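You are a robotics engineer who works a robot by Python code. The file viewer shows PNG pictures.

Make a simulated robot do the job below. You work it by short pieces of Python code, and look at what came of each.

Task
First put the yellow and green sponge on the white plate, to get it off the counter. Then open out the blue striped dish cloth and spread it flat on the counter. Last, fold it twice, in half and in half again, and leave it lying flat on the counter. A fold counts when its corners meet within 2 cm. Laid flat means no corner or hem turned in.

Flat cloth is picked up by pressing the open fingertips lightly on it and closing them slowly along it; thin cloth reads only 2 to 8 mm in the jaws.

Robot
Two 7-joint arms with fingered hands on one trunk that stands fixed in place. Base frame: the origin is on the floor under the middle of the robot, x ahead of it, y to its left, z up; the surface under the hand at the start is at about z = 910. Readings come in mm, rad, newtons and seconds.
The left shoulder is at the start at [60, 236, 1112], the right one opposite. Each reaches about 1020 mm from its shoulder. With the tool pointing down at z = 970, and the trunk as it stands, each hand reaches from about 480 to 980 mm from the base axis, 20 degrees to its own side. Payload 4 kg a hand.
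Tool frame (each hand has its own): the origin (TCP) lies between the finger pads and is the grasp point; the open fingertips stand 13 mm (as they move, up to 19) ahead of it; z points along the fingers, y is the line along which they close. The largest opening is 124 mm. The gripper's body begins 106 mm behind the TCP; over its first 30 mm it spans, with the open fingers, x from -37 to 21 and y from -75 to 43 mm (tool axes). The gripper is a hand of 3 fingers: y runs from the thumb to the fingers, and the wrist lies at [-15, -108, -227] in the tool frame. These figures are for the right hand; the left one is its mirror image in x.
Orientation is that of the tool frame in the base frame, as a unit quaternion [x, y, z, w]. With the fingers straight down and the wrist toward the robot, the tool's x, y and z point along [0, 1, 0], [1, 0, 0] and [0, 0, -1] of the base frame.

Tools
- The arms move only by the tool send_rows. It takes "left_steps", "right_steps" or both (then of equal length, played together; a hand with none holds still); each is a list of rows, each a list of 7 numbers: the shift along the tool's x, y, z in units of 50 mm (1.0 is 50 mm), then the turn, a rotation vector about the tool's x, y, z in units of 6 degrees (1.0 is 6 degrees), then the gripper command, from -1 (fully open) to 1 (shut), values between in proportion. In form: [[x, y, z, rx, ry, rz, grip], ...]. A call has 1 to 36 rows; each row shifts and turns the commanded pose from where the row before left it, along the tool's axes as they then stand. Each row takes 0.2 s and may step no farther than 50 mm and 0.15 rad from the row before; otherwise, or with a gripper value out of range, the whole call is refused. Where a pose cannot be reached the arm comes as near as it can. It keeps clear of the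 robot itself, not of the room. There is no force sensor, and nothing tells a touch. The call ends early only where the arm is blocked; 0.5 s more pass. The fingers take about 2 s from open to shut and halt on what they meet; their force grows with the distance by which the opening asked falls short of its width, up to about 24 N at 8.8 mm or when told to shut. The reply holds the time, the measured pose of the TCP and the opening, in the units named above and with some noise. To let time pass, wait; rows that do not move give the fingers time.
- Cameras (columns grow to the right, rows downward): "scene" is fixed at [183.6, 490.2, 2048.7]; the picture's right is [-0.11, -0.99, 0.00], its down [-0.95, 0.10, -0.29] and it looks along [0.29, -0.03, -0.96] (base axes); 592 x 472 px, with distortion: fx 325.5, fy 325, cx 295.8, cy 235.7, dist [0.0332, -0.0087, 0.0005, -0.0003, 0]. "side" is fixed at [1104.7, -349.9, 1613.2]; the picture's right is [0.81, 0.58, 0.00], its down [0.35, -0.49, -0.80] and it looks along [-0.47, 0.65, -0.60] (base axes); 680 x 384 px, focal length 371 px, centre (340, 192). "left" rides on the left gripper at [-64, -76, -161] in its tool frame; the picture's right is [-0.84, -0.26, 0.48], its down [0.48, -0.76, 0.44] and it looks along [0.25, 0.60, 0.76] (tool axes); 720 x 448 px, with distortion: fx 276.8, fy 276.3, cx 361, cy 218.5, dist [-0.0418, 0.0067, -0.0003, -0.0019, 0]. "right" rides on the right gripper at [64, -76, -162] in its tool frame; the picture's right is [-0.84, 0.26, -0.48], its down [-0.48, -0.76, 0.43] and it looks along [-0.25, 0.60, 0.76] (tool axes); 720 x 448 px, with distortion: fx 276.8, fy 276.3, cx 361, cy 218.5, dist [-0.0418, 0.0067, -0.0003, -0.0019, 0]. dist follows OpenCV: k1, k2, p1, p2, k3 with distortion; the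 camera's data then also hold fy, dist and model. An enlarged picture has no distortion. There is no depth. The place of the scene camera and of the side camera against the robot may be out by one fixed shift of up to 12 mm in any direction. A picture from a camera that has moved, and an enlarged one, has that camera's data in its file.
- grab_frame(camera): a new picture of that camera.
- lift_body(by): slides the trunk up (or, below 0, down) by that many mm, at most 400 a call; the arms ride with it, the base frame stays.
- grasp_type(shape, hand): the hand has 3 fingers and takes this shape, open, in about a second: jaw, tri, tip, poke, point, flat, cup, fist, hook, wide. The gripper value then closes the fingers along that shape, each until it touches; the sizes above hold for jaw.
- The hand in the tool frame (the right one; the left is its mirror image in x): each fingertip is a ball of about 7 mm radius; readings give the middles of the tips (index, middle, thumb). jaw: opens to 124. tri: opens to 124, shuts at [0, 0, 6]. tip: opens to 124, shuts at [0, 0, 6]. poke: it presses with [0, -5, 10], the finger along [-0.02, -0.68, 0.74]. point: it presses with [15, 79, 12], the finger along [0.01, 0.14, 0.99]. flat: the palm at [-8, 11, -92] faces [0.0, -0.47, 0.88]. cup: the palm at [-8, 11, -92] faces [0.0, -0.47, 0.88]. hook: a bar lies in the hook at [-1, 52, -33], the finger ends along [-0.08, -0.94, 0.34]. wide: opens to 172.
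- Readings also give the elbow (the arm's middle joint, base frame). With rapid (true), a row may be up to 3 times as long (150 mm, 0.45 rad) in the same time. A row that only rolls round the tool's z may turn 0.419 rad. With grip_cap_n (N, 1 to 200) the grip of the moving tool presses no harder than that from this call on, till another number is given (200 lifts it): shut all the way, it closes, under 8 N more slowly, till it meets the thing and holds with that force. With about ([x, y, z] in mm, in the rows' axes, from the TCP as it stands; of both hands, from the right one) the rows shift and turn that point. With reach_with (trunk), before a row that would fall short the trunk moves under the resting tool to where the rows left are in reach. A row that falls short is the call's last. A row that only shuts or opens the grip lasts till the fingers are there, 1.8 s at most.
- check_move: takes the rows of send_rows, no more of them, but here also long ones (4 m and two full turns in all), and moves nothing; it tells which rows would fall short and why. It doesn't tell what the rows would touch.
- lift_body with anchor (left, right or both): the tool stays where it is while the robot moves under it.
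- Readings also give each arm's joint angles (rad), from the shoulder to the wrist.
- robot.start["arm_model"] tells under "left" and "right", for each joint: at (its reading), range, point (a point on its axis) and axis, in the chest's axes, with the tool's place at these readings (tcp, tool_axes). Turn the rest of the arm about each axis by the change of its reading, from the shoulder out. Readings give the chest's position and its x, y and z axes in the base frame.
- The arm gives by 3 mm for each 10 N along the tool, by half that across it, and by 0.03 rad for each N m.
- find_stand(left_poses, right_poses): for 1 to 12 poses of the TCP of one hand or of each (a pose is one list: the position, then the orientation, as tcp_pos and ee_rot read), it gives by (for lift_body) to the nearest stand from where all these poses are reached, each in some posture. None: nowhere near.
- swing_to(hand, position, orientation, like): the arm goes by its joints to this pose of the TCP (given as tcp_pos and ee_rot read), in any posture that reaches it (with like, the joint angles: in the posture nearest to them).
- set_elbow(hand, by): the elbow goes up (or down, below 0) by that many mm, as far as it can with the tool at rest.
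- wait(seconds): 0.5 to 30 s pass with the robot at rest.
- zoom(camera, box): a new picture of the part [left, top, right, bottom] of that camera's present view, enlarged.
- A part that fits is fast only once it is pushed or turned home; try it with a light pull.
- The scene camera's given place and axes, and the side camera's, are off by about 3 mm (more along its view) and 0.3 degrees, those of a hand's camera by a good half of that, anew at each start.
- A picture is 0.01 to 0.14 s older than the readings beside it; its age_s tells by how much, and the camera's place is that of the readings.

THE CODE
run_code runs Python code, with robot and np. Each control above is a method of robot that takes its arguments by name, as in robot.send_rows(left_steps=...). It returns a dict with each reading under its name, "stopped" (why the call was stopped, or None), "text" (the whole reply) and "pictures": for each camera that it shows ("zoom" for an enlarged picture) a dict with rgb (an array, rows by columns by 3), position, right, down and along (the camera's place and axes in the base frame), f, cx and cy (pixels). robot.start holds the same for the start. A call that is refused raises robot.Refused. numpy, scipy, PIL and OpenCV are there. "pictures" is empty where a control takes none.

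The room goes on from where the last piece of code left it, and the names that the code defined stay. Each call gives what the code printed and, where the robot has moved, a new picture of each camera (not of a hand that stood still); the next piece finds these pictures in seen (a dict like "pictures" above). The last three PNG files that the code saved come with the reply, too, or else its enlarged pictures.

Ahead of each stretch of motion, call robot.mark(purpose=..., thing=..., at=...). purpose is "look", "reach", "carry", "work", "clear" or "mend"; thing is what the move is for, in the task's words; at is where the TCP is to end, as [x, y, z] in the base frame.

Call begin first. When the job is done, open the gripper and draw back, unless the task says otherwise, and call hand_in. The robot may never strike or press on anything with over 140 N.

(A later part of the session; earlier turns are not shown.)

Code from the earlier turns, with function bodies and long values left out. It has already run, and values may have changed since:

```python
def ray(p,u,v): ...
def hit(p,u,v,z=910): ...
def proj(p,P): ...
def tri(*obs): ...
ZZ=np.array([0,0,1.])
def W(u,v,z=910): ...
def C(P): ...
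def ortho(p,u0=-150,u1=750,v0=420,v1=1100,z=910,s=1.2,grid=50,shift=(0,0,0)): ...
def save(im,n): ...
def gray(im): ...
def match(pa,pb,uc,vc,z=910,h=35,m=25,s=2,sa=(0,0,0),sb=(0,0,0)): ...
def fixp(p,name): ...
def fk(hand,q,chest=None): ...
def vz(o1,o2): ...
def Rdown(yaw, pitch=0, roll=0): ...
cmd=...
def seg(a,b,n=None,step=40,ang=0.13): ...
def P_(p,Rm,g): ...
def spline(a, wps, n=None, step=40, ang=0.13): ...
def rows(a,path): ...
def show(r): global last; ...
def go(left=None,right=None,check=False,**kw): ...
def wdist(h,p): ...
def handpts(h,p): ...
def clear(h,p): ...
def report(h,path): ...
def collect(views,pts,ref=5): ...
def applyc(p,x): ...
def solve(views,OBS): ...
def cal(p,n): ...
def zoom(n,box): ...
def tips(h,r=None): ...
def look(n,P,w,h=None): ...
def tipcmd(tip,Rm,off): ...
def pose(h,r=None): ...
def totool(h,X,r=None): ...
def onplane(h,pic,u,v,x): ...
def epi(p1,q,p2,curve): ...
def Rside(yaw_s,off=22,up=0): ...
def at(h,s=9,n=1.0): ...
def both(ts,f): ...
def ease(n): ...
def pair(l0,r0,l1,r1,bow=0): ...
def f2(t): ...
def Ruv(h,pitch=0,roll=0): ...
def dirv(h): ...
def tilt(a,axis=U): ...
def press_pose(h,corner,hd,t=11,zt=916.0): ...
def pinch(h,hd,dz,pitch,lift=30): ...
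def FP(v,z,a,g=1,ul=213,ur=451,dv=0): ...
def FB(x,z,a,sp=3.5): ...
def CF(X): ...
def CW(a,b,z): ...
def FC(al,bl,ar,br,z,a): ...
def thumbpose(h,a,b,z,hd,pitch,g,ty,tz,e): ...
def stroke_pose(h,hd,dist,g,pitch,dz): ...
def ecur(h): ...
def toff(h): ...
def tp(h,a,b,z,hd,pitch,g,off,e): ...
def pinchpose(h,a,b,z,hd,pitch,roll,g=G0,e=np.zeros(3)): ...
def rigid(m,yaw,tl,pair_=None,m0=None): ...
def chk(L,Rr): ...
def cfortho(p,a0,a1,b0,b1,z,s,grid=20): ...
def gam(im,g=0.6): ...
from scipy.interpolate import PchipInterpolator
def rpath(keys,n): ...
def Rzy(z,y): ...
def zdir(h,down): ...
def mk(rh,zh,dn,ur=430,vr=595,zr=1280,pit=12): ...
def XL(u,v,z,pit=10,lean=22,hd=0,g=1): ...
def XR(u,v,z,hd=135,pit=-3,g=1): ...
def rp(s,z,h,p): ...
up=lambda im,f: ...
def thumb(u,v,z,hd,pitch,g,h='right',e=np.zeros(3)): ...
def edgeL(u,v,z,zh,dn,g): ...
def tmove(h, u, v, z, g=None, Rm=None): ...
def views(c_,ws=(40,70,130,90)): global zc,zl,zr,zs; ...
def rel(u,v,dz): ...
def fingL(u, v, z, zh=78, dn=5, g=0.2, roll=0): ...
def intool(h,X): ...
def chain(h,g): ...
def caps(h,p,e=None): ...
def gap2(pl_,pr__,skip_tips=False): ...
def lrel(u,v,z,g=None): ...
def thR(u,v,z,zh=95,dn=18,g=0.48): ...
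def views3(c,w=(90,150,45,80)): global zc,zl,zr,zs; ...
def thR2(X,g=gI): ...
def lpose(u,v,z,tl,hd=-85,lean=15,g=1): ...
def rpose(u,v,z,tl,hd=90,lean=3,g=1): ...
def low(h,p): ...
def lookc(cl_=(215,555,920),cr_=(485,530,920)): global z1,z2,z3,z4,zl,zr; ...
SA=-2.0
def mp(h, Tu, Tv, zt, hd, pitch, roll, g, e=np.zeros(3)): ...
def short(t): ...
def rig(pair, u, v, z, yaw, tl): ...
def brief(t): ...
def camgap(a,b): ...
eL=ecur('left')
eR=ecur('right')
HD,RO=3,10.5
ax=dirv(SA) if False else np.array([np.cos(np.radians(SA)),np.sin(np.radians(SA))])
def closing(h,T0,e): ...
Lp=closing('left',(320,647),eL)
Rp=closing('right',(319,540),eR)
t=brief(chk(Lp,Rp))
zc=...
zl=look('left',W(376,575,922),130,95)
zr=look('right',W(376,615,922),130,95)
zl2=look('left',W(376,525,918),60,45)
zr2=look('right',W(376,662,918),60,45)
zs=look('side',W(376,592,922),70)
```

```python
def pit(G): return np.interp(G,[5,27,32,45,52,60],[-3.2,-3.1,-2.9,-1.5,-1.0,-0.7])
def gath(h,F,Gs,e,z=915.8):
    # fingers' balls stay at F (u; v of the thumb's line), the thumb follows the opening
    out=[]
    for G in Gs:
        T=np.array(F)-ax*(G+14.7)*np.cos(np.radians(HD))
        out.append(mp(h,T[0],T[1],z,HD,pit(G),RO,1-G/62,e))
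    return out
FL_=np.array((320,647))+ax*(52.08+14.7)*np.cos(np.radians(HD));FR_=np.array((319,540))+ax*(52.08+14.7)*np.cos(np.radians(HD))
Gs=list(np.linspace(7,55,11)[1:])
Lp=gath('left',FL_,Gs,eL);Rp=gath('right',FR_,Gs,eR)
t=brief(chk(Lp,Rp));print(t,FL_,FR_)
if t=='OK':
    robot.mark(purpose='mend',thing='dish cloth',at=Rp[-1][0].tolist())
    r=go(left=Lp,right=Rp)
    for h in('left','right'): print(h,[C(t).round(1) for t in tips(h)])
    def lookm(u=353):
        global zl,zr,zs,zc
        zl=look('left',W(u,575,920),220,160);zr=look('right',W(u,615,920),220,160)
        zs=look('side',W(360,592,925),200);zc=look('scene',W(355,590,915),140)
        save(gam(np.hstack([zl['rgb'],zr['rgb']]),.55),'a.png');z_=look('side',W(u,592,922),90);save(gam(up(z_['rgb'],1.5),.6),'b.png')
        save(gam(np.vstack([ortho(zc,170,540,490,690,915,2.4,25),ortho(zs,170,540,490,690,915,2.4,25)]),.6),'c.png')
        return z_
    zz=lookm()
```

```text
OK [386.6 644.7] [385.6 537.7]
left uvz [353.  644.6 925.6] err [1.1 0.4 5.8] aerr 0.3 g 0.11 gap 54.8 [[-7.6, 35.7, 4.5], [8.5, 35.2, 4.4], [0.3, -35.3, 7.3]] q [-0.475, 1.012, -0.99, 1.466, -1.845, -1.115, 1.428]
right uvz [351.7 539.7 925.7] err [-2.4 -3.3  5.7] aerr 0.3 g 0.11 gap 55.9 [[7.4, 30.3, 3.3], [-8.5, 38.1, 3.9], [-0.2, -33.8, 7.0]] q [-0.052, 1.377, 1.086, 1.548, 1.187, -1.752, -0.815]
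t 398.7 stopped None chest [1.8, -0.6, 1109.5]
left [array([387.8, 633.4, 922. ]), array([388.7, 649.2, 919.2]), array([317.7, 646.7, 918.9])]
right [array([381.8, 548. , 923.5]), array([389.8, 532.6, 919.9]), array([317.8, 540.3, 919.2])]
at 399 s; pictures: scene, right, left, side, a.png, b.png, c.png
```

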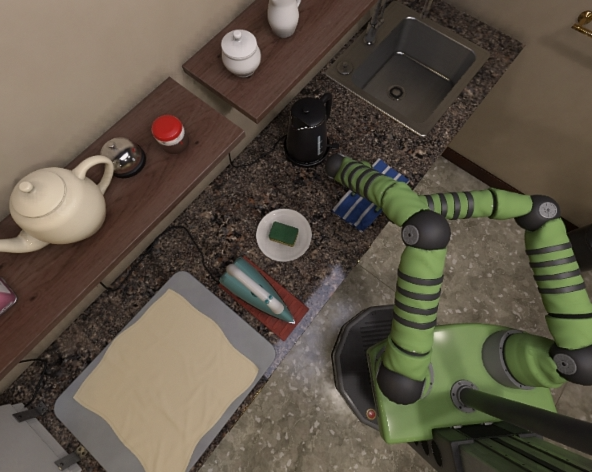

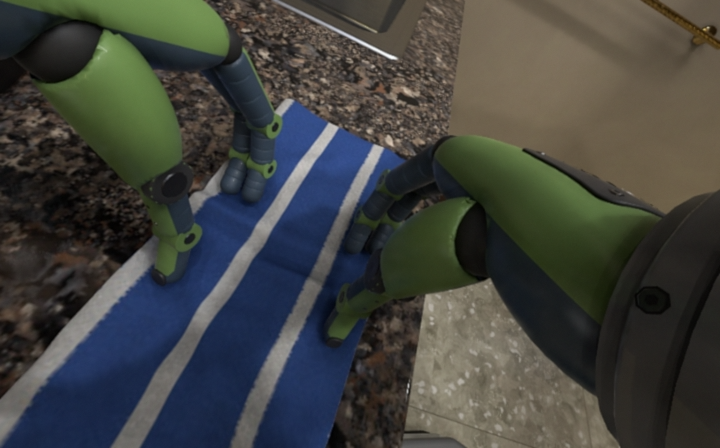

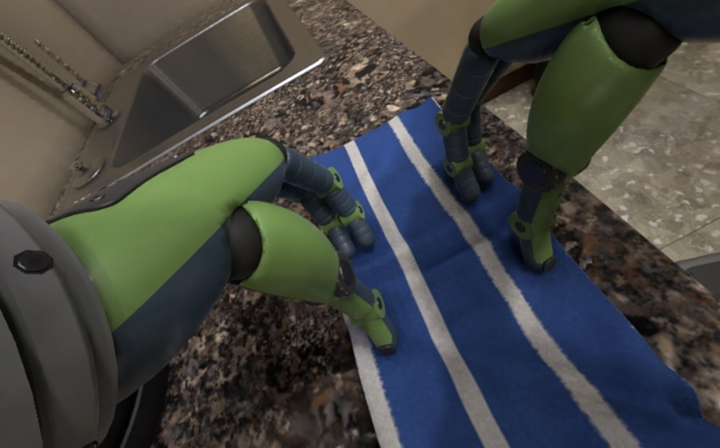

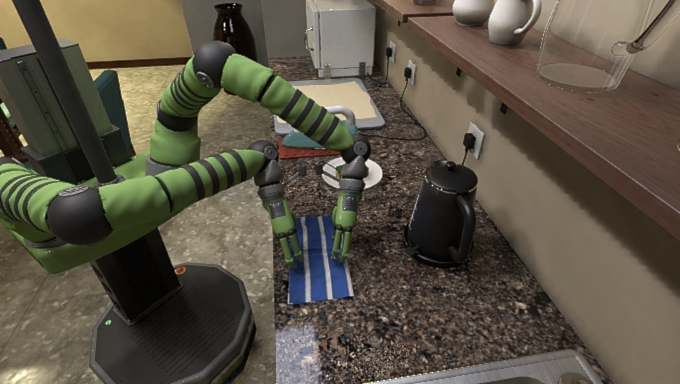

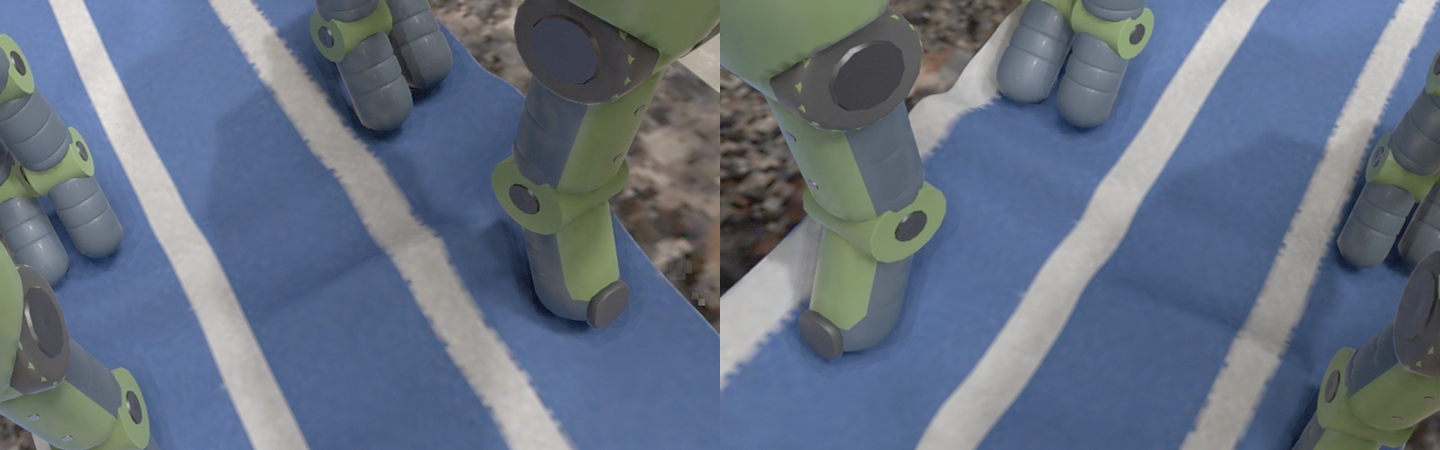

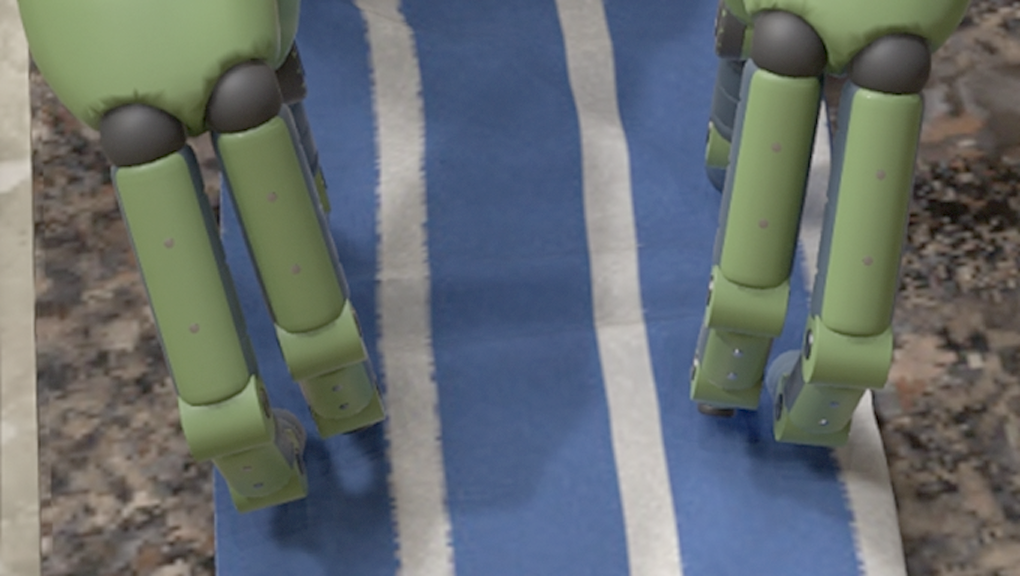

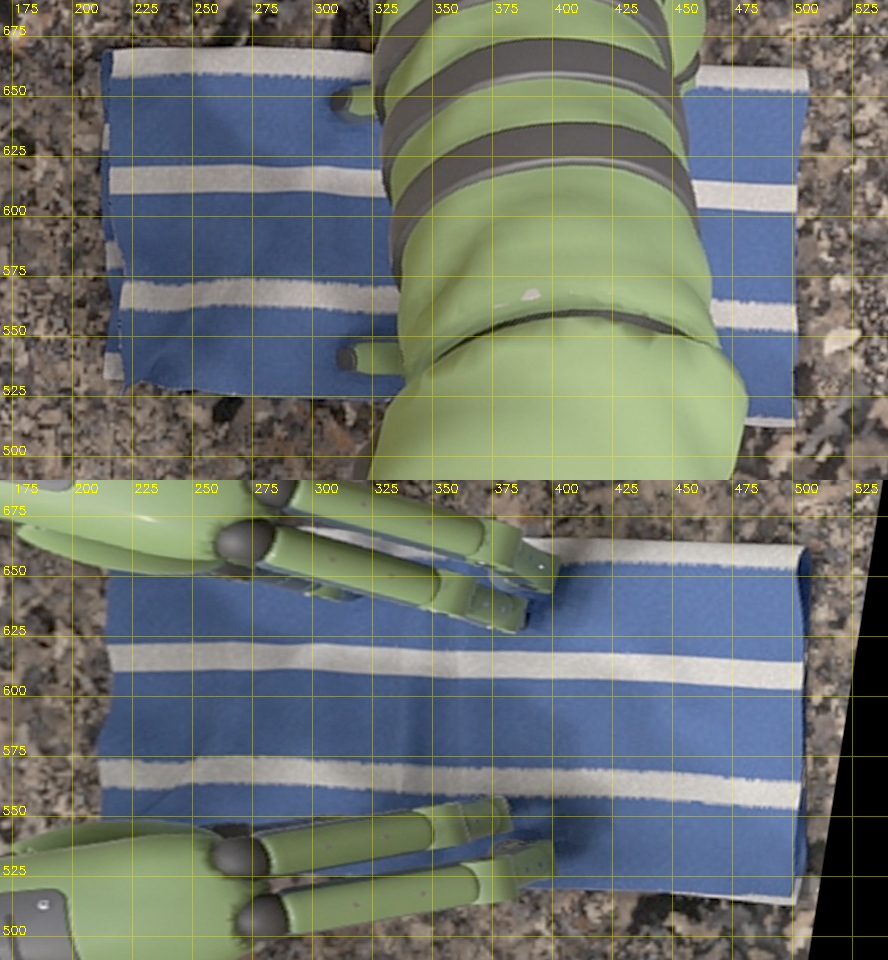

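```python
zl=look('left',W(353,565,915),260,200);zr=look('right',W(353,625,915),260,200)
A=ortho(zl,295,415,505,680,914,5,10);B=ortho(zr,295,415,505,680,914,5,10)
save(gam(np.hstack([A,B]),.55),'a.png');print(C(zl['position']),C(zr['position']))
```

```text
[ 273.9  616.1 1096.4] [ 276.4  573.2 1095.5]
at 399 s; pictures: a.png
```

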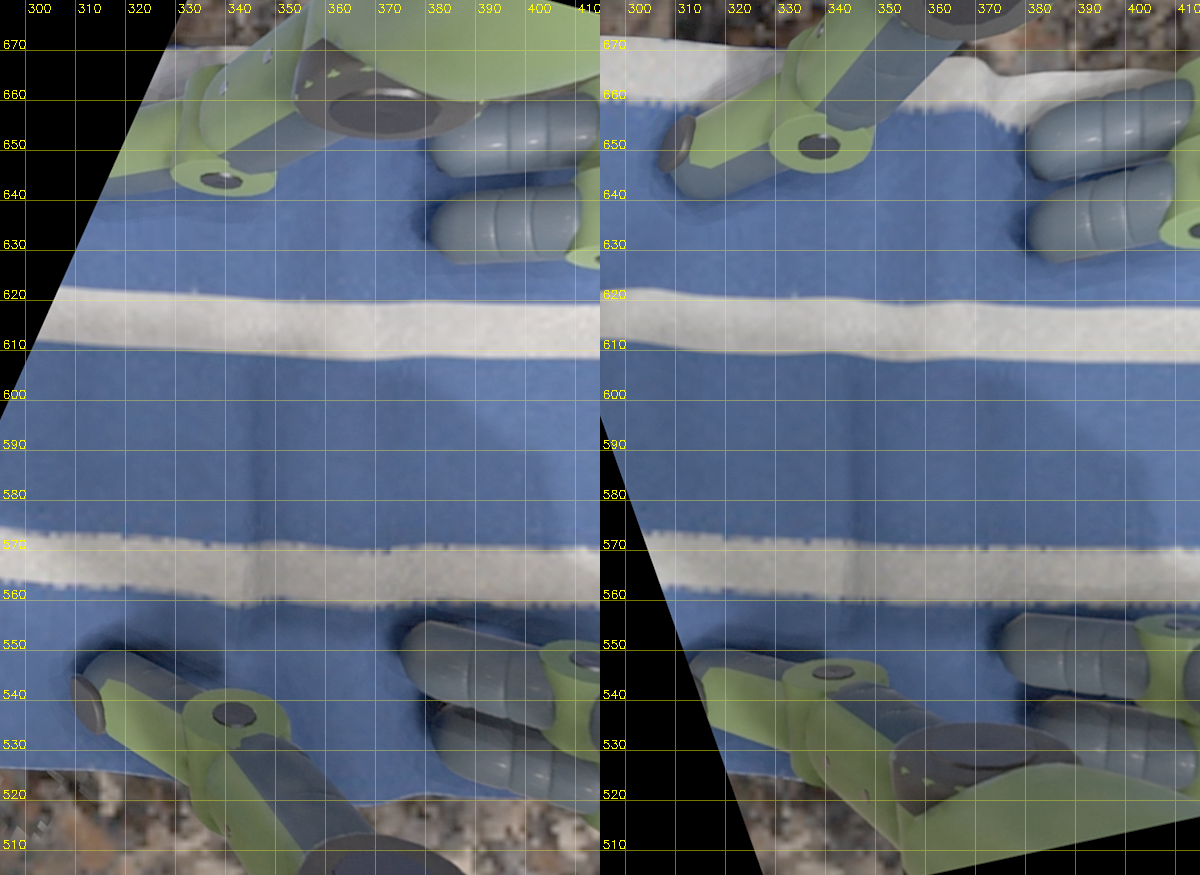

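```python
eL=np.array(W(0.2,0,2.1));eR=np.array(W(-2.8,-2.2,2.1))
F1L=np.array((375.5,644.7));F1R=np.array((372,538.5))
def replace_(h,F,G,e,zup=927,n=(2,2,3)):
    c=cmd[h];up0=P_(c[0]+ZZ*(zup-915.8),c[1],c[2]);q=gath(h,F,[G],e,zup)[0];d=gath(h,F,[G],e)[0]
    return seg(c,up0,n[0])+seg(up0,q,n[1])+[q]+seg(q,d,n[2])
Lp=replace_('left',F1L,20.3,eL,n=(2,3,3));Rp=replace_('right',F1R,20.3,eR,n=(2,3,3))
Gs=[17.5,14.5,11.5,8.5,6]
Lc=gath('left',F1L,Gs,eL);Rc=gath('right',F1R,Gs,eR)
t=brief(chk(Lp+Lc,Rp+Rc));print(t)
if t=='OK':
    robot.mark(purpose='reach',thing='dish cloth',at=Rp[-1][0].tolist())
    r=go(left=Lp,right=Rp)
    for h in('left','right'): print(h,[C(t).round(1) for t in tips(h)])
    zz=lookm(356)
    A=ortho(zl,295,415,505,680,914,5,10);B=ortho(zr,295,415,505,680,914,5,10)
    save(gam(np.hstack([A,B]),.55),'b.png')
```

```text
OK
left uvz [360.2 645.2 925.2] err [ 1.5 -0.6  4.7] aerr 0.4 g 0.67 gap 20.1 [[-8.0, 18.0, 5.6], [9.0, 16.3, 3.8], [0.4, -17.2, 8.3]] q [-0.482, 1.042, -1.004, 1.417, -1.878, -1.126, 1.494]
right uvz [355.1 537.6 926.1] err [-3.1 -3.2  5.6] aerr 0.4 g 0.67 gap 16.6 [[7.7, 13.1, 4.4], [-9.4, 15.4, 4.0], [-0.3, -14.7, 8.3]] q [-0.044, 1.333, 1.052, 1.559, 1.253, -1.681, -0.806]
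t 401.5 stopped None chest [2.3, -0.3, 1111.5]
left [array([377.1, 634.8, 920.1]), array([376.8, 652. , 919. ]), array([342.5, 645.6, 917.9])]
right [array([367.8, 546.2, 922.5]), array([370.3, 529.4, 919.5]), array([339.9, 538.6, 918.8])]
at 402 s; pictures: scene, right, left, side, a.png, c.png, b.png
```

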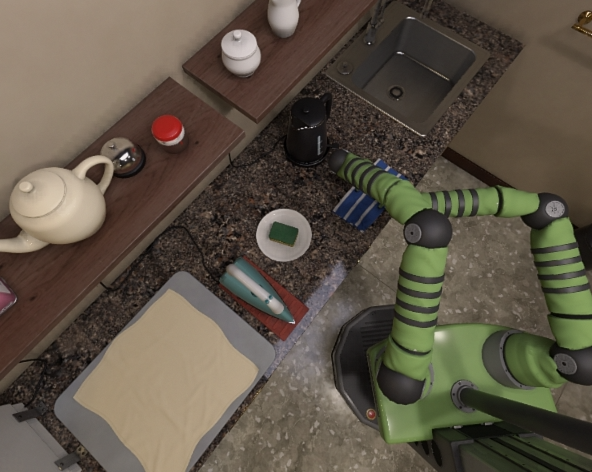

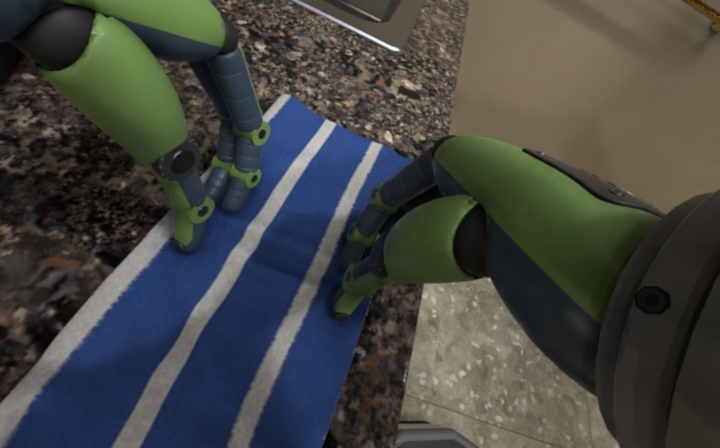

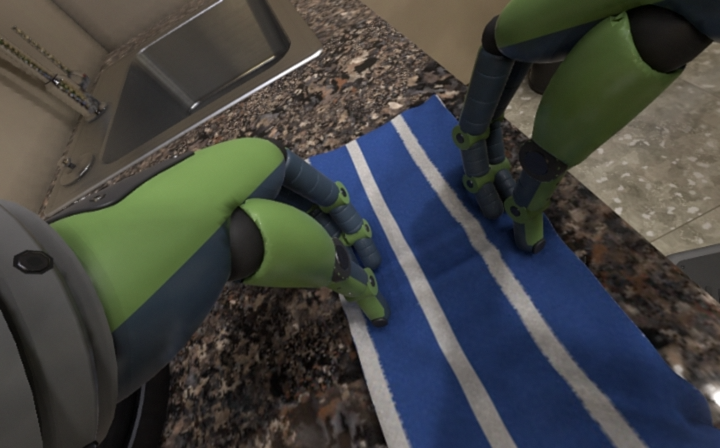

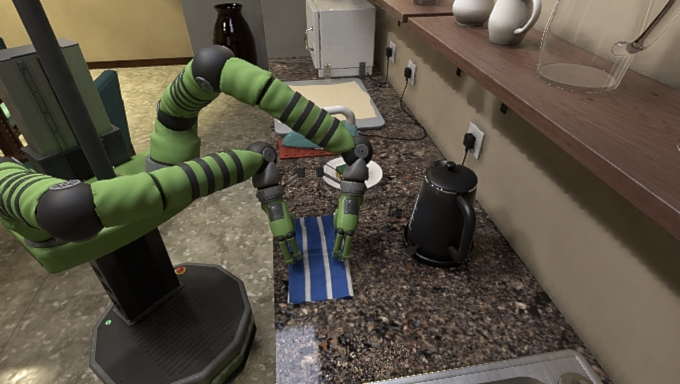

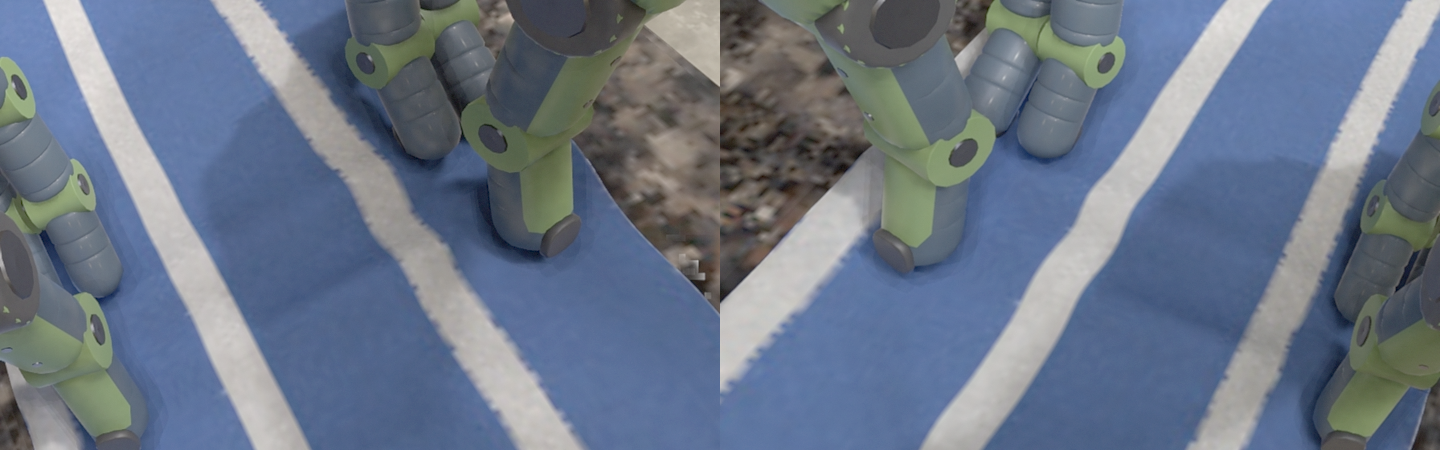

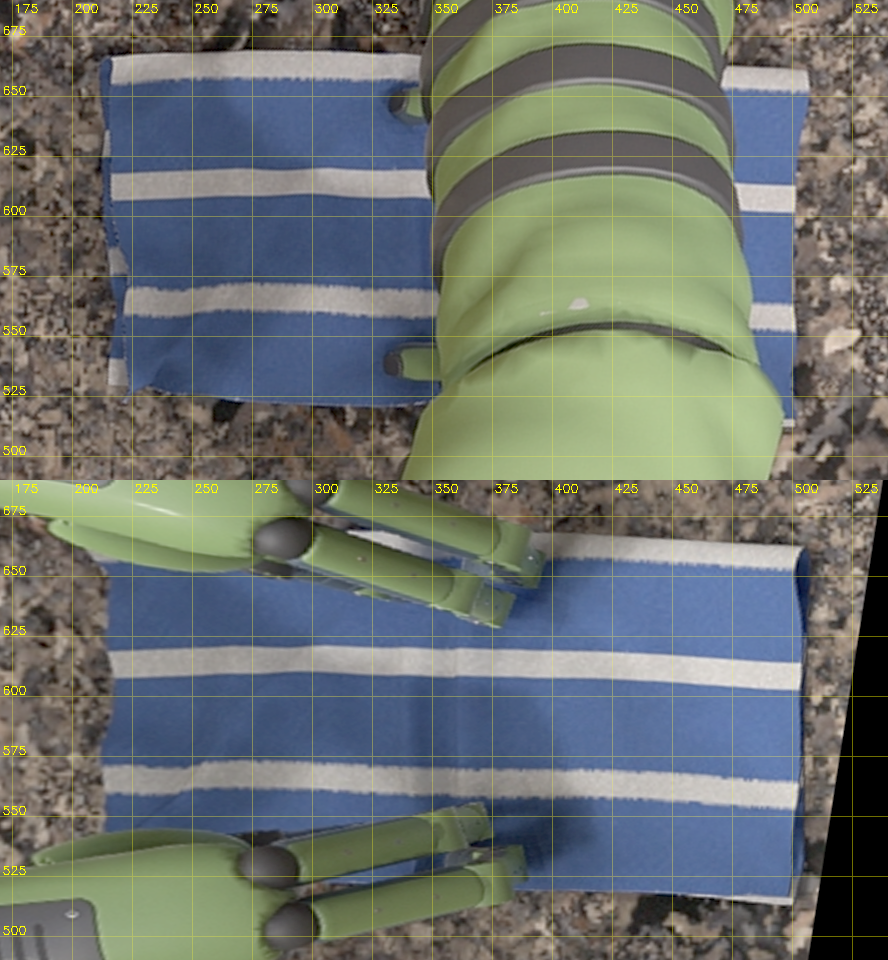

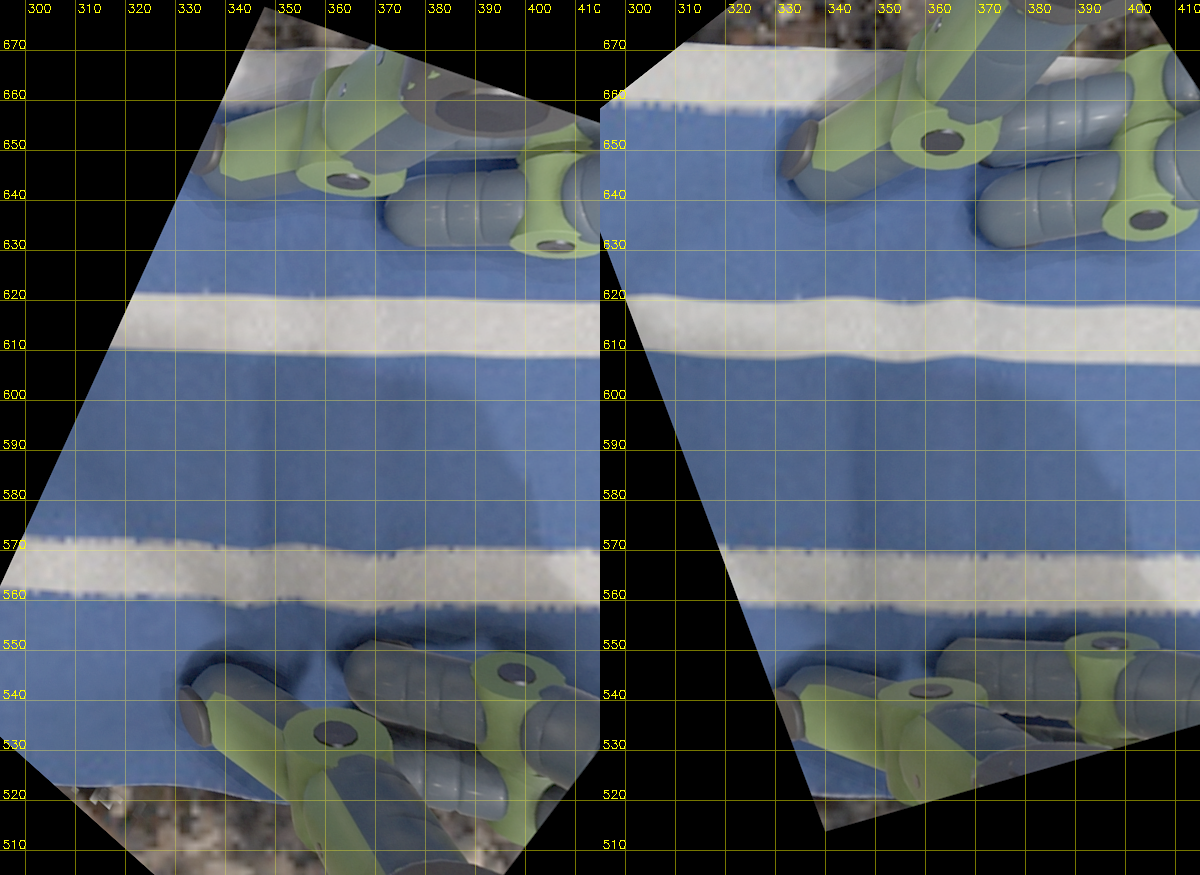

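```python
Gs=[17,14,11,8,5.5,4]
Lc=gath('left',F1L,Gs,eL);Rc=gath('right',F1R,Gs,eR)
robot.mark(purpose='work',thing='dish cloth',at=Rc[-1][0].tolist())
r=go(left=Lc,right=Rc)
for h in('left','right'): print(h,[C(t).round(1) for t in tips(h)])
zz=lookm(362)
zl=look('left',W(364,575,920),140,100);zr=look('right',W(364,615,920),140,100)
save(gam(np.hstack([zl['rgb'],zr['rgb']]),.5),'a.png')
```

```text
left uvz [367.7 645.2 925.6] err [ 0.9 -0.5  5.5] aerr 0.2 g 0.94 gap 4.8 [[-8.1, 8.7, 4.9], [8.4, 8.1, 3.9], [-0.1, -8.9, 6.4]] q [-0.482, 1.054, -1.0, 1.391, -1.88, -1.127, 1.517]
right uvz [361.7 537.5 925.2] err [-4.5 -2.7  5.1] aerr 0.3 g 0.94 gap 3.4 [[8.0, 8.9, 5.4], [-9.0, 8.5, 3.7], [-0.2, -9.0, 7.4]] q [-0.033, 1.328, 1.049, 1.555, 1.251, -1.672, -0.819]
t 403.6 stopped None chest [2.2, -0.3, 1111.3]
left [array([375.4, 635.7, 921.7]), array([376.1, 652.1, 919.8]), array([358.4, 644.8, 919.8])]
right [array([370.3, 546.5, 920.9]), array([370. , 529.5, 919.4]), array([352.3, 538.5, 918.4])]
at 404 s; pictures: scene, right, left, side, b.png, c.png, a.png
```

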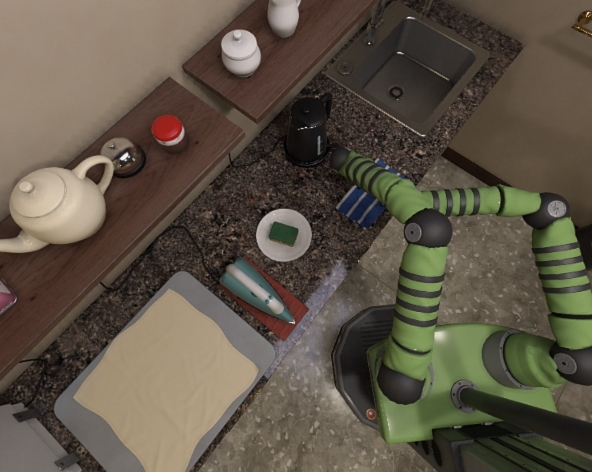

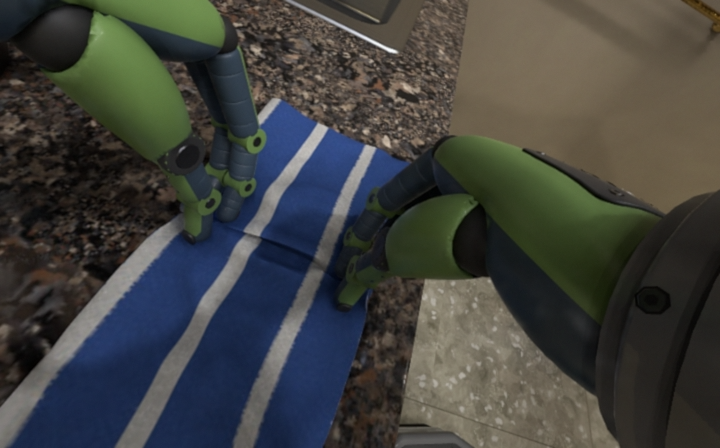

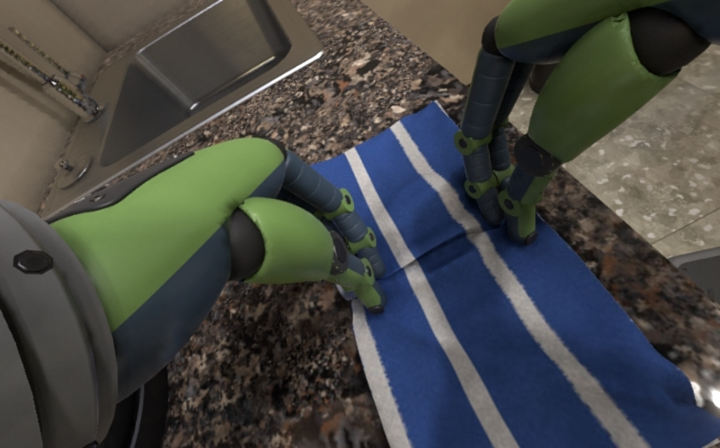

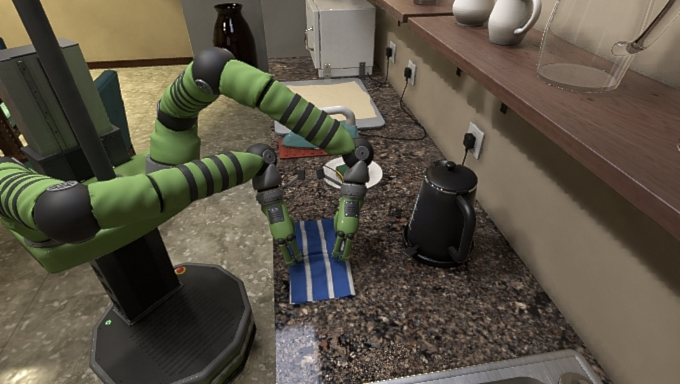

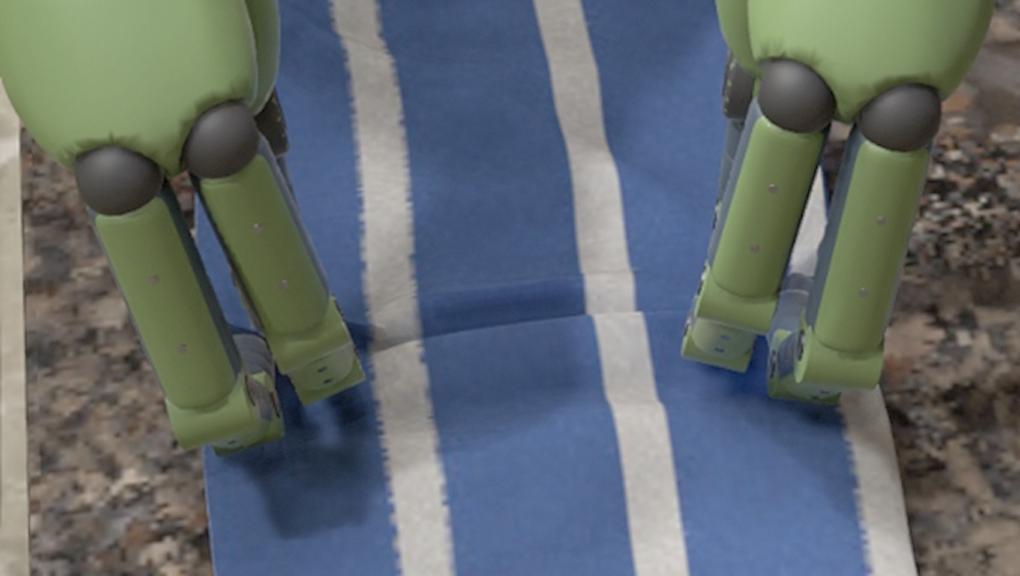

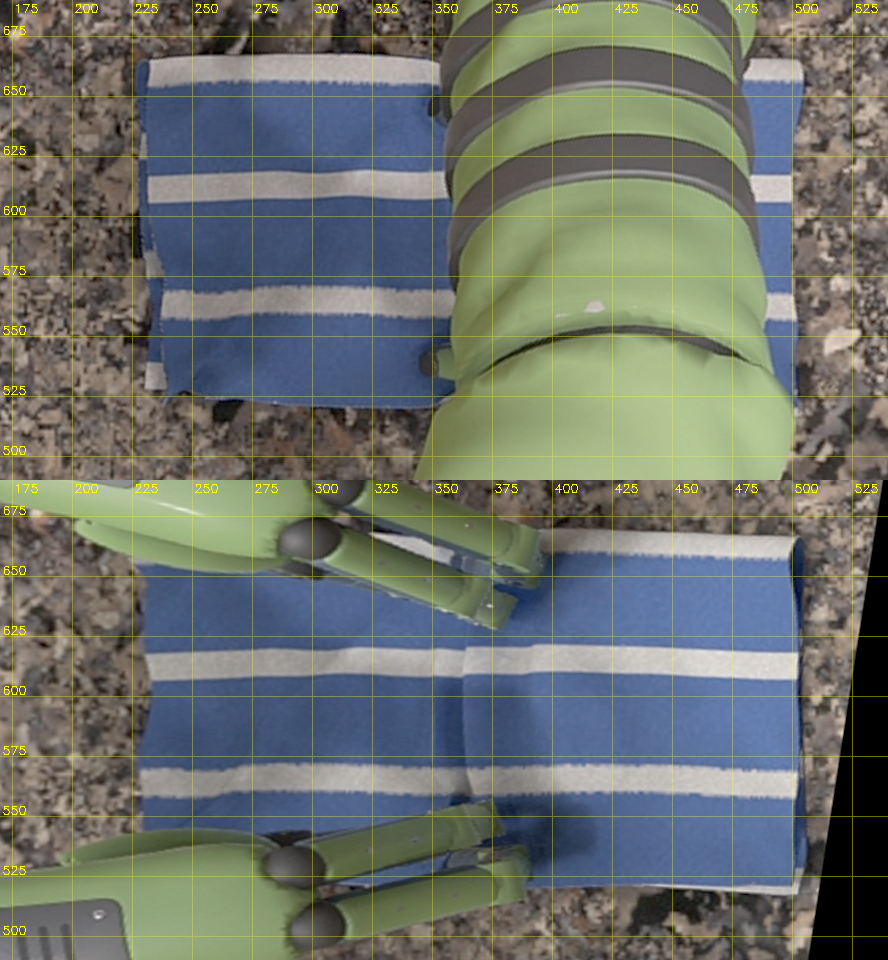

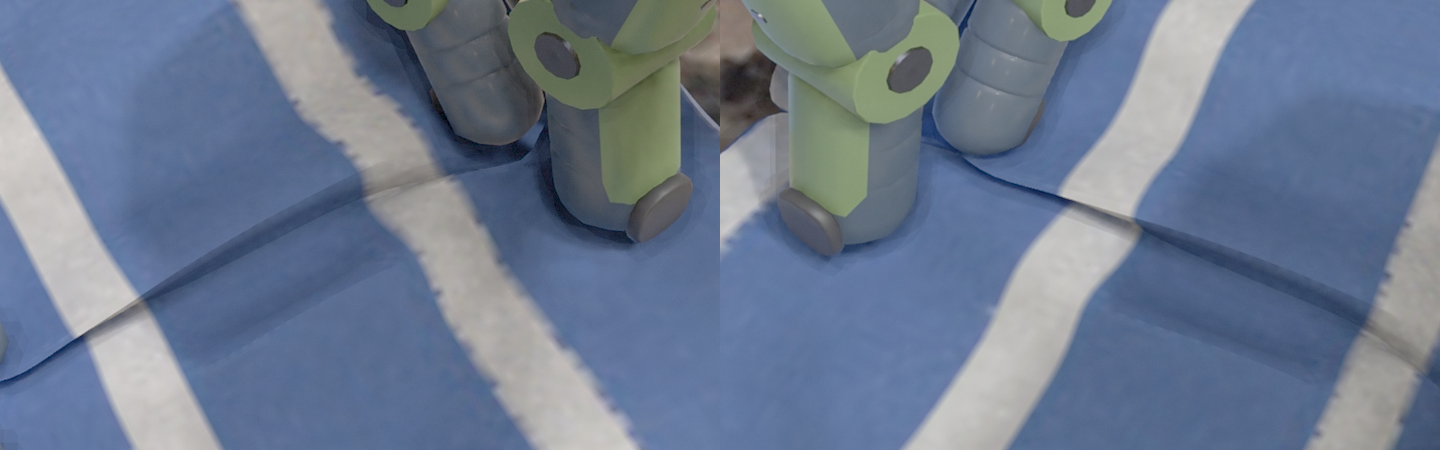

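```python
for nm,obs in dict(crest=[(zl,137,296),(zr,418,219),(zz,594/1.5,316/1.5)],near=[(zl,175,357),(zr,386,277),(zz,583/1.5,273/1.5)],
                   crest570=[(zl,362,172),(zr,1368-720,318),(zz,423/1.5,340/1.5)],near570=[(zl,420,265),(zr,1335-720,385),(zz,417/1.5,293/1.5)]).items():
    X,e=tri(*obs);print(nm,C(X),e)
print('base',C(hit(zz,607/1.5,400/1.5,914)),C(hit(zz,437/1.5,440/1.5,914)))
zl2=look('left',W(362,545,918),60,45);zr2=look('right',W(367,638,918),60,45)
save(gam(np.hstack([zl2['rgb'],zr2['rgb']]),.45),'a.png')
z5=look('side',W(364,592,920),50);save(gam(up(z5['rgb'],1.5),.5),'b.png')
```

```text
crest [369.  609.  920.4] [0.7, 0.7, 0.5]
near [357.5 608.2 922.6] [0.2, 0.3, 0.2]
crest570 [369.7 570.6 920.1] [1.6, 1.6, 0.4]
near570 [355.4 571.1 920.2] [0.9, 1.0, 0.3]
base [388.5 609.8 914. ] [394.4 571.6 914. ]
at 404 s; pictures: a.png, b.png
```

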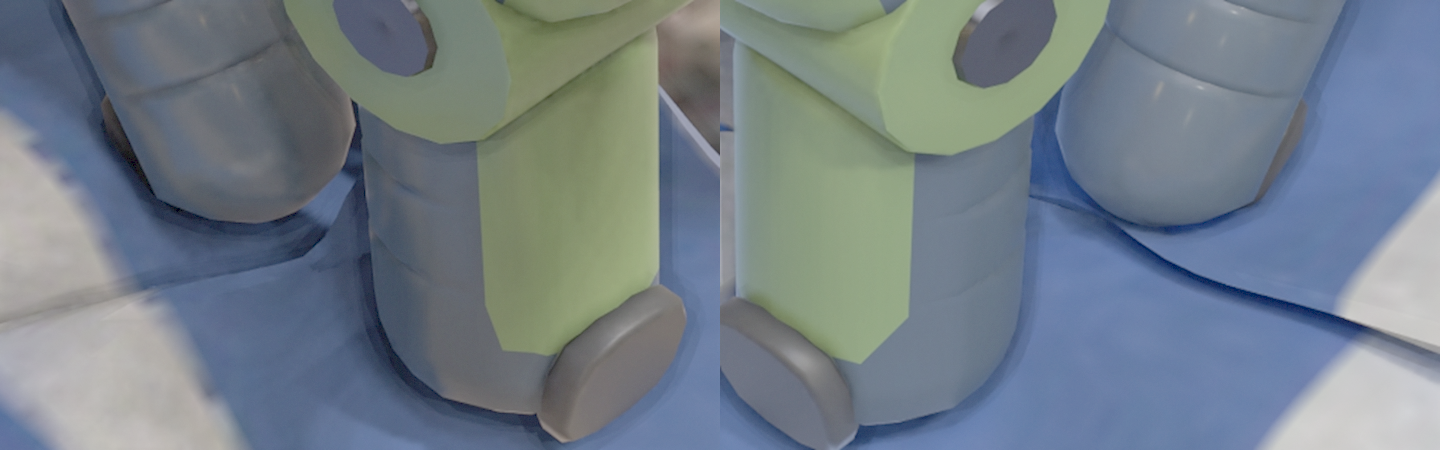

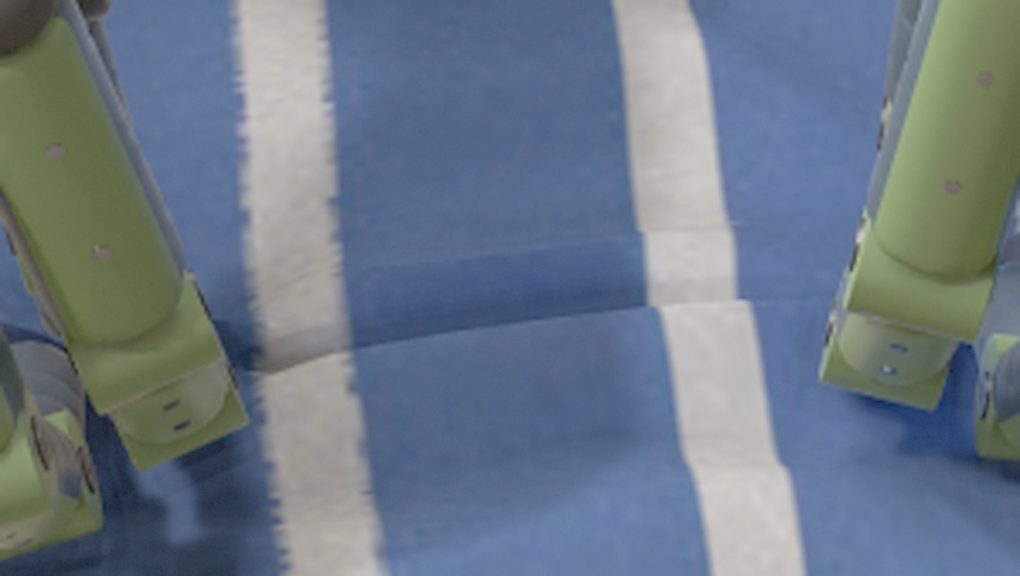

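```python
def th(u,v,z,hd,pitch=18,g=.65,roll=0,e=np.zeros(3)):
    Rm=Ruv(hd,pitch,roll);G=(1-g)*62
    return P_(W(u,v,z)-Rm@np.array([0,-(G/2+7.7),8.0])-e,Rm,g)
def rot2(p,a):
    a=np.radians(a);return np.array([p[0]*np.cos(a)-p[1]*np.sin(a),p[0]*np.sin(a)+p[1]*np.cos(a)])
def turnposes(ths,c0=(356,594),lane=280,vend=597,rl=(-92,15),rr=(88,-15),z=916.5,hl=(65,-15),hr=(100,20),tot=89,e=(np.zeros(3),np.zeros(3))):
    L=[];Rr=[]
    for t in ths:
        s=t/tot;cu=c0[0]+(lane-c0[0])*s;cv=float(PchipInterpolator([0,.35,.66,1],[c0[1],609,616,vend])(s))
        k=1+0.022*min(1,s*1.5)
        a=np.array([cu,cv])+rot2(rl,-t)*k;b=np.array([cu,cv])+rot2(rr,-t)*k
        L.append(th(*a,z,hl[0]+(hl[1]-hl[0])*s,e=e[0]));Rr.append(th(*b,z,hr[0]+(hr[1]-hr[0])*s,e=e[1]))
    return L,Rr
from scipy.interpolate import PchipInterpolator
TL_,TR_=turnposes([0,22,45,67,89]);HL_,HR_=turnposes([0],z=945);UL_,UR_=turnposes([89],z=960)
print([round(camgap(a,b)) for a,b in zip(TL_,TR_)]);report('left',TL_);report('right',TR_)
print('turn',brief(chk(HL_+TL_,HR_+TR_)))
for lane in (260,280,300):
  for nm,LP in dict(rev=[lpose(lane-55,470,925,35,hd=-88,lean=8,g=.5),lpose(lane-55,470,1040,5,hd=-88,lean=8),lpose(lane-55,560,1030,-15,hd=-88,lean=8),lpose(lane-55,650,935,-30,hd=-88,lean=8),lpose(lane-55,650,935,-42,hd=-88,lean=8)],
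                  fwd=[lpose(lane-55,465,915,65,hd=88,lean=12,g=.5),lpose(lane-55,470,1040,20,hd=88,lean=12),lpose(lane-55,560,1030,0,hd=88,lean=12),lpose(lane-55,650,935,-20,hd=88,lean=12),lpose(lane-55,650,935,-30,hd=88,lean=12)]).items():
    RP=[rpose(lane+55,465,915,70,hd=88,lean=5,g=.5),rpose(lane+55,470,1040,20,hd=88,lean=5),rpose(lane+55,560,1030,0,hd=88,lean=5),rpose(lane+55,650,935,-12,hd=88,lean=5),rpose(lane+55,650,935,-20,hd=88,lean=5)]
    print(lane,nm,brief(chk(HL_+TL_+UL_+[UL_[0]]+LP,HR_+TR_+UR_+[RP[0]]+RP)))
```

```text
[75, 77, 78, 80, 80]
left 5 rows; wrist max 603 {'kettle': 95, 'handle': 208, 'switch': 110, 'shelf': 240}
right 5 rows; wrist max 615 {'kettle': 198, 'handle': 245, 'switch': 153, 'shelf': 410}
turn OK
260 rev left r13 joint 5, 2.0 mm and 0.122
260 fwd left r9 joint 4  114.0 mm and 0.82
280 rev left r13 joint 5, 3.0 mm and 0.14
280 fwd left r9 joint 4  104.0 mm and 0.768
300 rev left r13 joint 5, 1.0 mm and 0.157
300 fwd left r9 joint 4  89.0 mm and 0.663
at 404 s; pictures: scene, side
```

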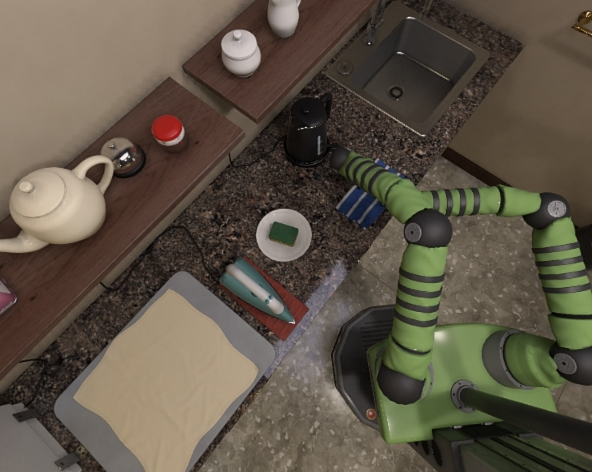

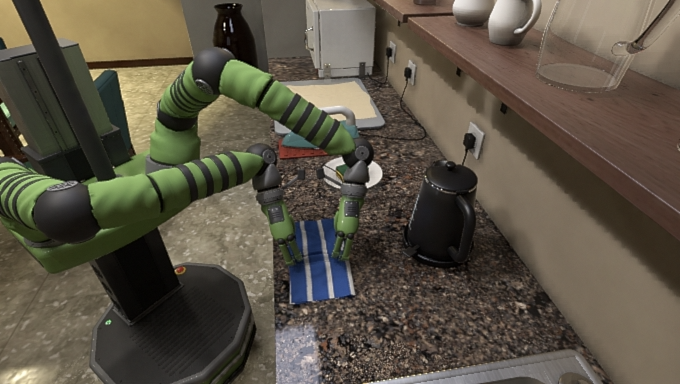

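```python
Gs=[8,12,16,20,24]
Lp=gath('left',F1L,Gs,eL);Rp=gath('right',F1R,Gs,eR)
HL_,HR_=turnposes([0],z=932)
lu=P_(Lp[-1][0]+ZZ*20,Lp[-1][1],Lp[-1][2]);ru=P_(Rp[-1][0]+ZZ*20,Rp[-1][1],Rp[-1][2])
Lp+=spline(Lp[-1],[lu,th(305,645,946,14,7,.63,-8),th(275,622,945,45,14,.65,-3),HL_[0]],n=17)
Rp+=spline(Rp[-1],[ru,th(392,548,948,48,9,.63,6),HR_[0]],n=17)
t=brief(chk(Lp,Rp));print(t,[round(camgap(a,b)) for a,b in zip(Lp,Rp)],[round(low('left',p)) for p in Lp],[round(low('right',p)) for p in Rp])
print(max(np.linalg.norm(x[3:6]) for x in rows(cmd['left'],Lp)),max(np.linalg.norm(x[3:6]) for x in rows(cmd['right'],Rp)))
```

```text
OK [-4, -4, -5, -5, -5, -4, -3, -2, 3, 10, 18, 21, 24, 28, 34, 41, 48, 54, 59, 65, 70, 75] [912, 912, 912, 912, 912, 931, 937, 940, 943, 945, 945, 945, 945, 945, 944, 944, 944, 942, 940, 937, 934, 931] [911, 911, 911, 911, 911, 932, 936, 940, 942, 944, 946, 947, 947, 946, 945, 944, 942, 940, 938, 936, 933, 931]
0.938645640877822 1.2158785745517393
at 404 s; pictures: scene, side
```

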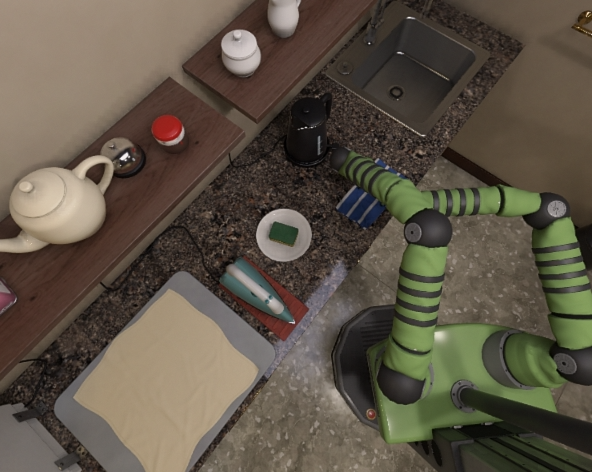

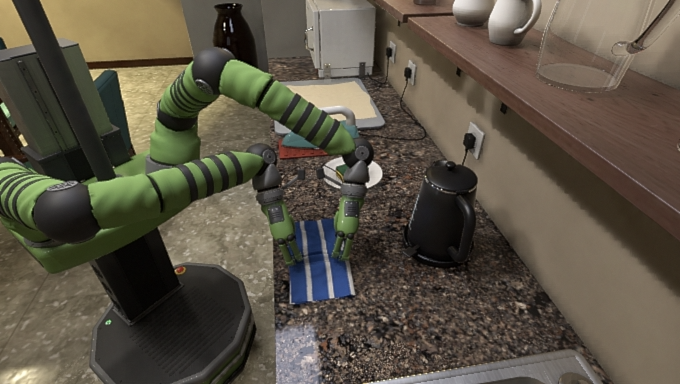

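```python
Lp.insert(5,P_(Lp[4][0]+ZZ*8,Lp[4][1],Lp[4][2]));Rp.insert(5,P_(Rp[4][0]+ZZ*8,Rp[4][1],Rp[4][2]))
robot.mark(purpose='mend',thing='dish cloth',at=Rp[-1][0].tolist())
r=go(left=Lp,right=Rp)
for h in('left','right'): print(h,[C(t).round(1) for t in tips(h)])
zs=look('side',W(360,592,925),200);zc=look('scene',W(355,590,915),140)
pl=cal(robot.grab_frame(camera='left')['pictures']['left'],'left');pr=cal(robot.grab_frame(camera='right')['pictures']['right'],'right')
save(gam(np.vstack([ortho(zc,170,540,490,690,915,2.4,25),ortho(zs,170,540,490,690,915,2.4,25)]),.6),'a.png')
save(gam(np.vstack([ortho(pl,170,540,490,690,915,2.4,25),ortho(pr,170,540,490,690,915,2.4,25)]),.6),'b.png')
```

```text
left uvz [269.7 621.2 946.8] err [-0.7 -1.5  1.5] aerr 0.2 g 0.65 gap 22.8 [[-8.6, 17.4, 5.8], [9.1, 17.9, 4.6], [0.7, -19.6, 8.0]] q [-1.1, 1.093, -1.304, 2.251, -0.286, -0.443, 1.018]
right uvz [438.2 591.4 949.4] err [-3.2 -2.5  4.1] aerr 0.3 g 0.65 gap 23.4 [[7.7, 17.9, 4.3], [-9.3, 18.7, 4.9], [-0.3, -18.7, 8.3]] q [0.302, 1.215, 1.019, 1.538, 1.541, -0.429, -2.82]
t 409.5 stopped None chest [2.2, 0.6, 1110.7]
left [array([285.3, 634.2, 946.7]), array([269.3, 641.8, 948. ]), array([262.2, 606.9, 933.1])]
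right [array([427.4, 608.2, 950.9]), array([444. , 612. , 950.6]), array([441.2, 576.5, 935.7])]
at 410 s; pictures: scene, right, left, side, a.png, b.png
```

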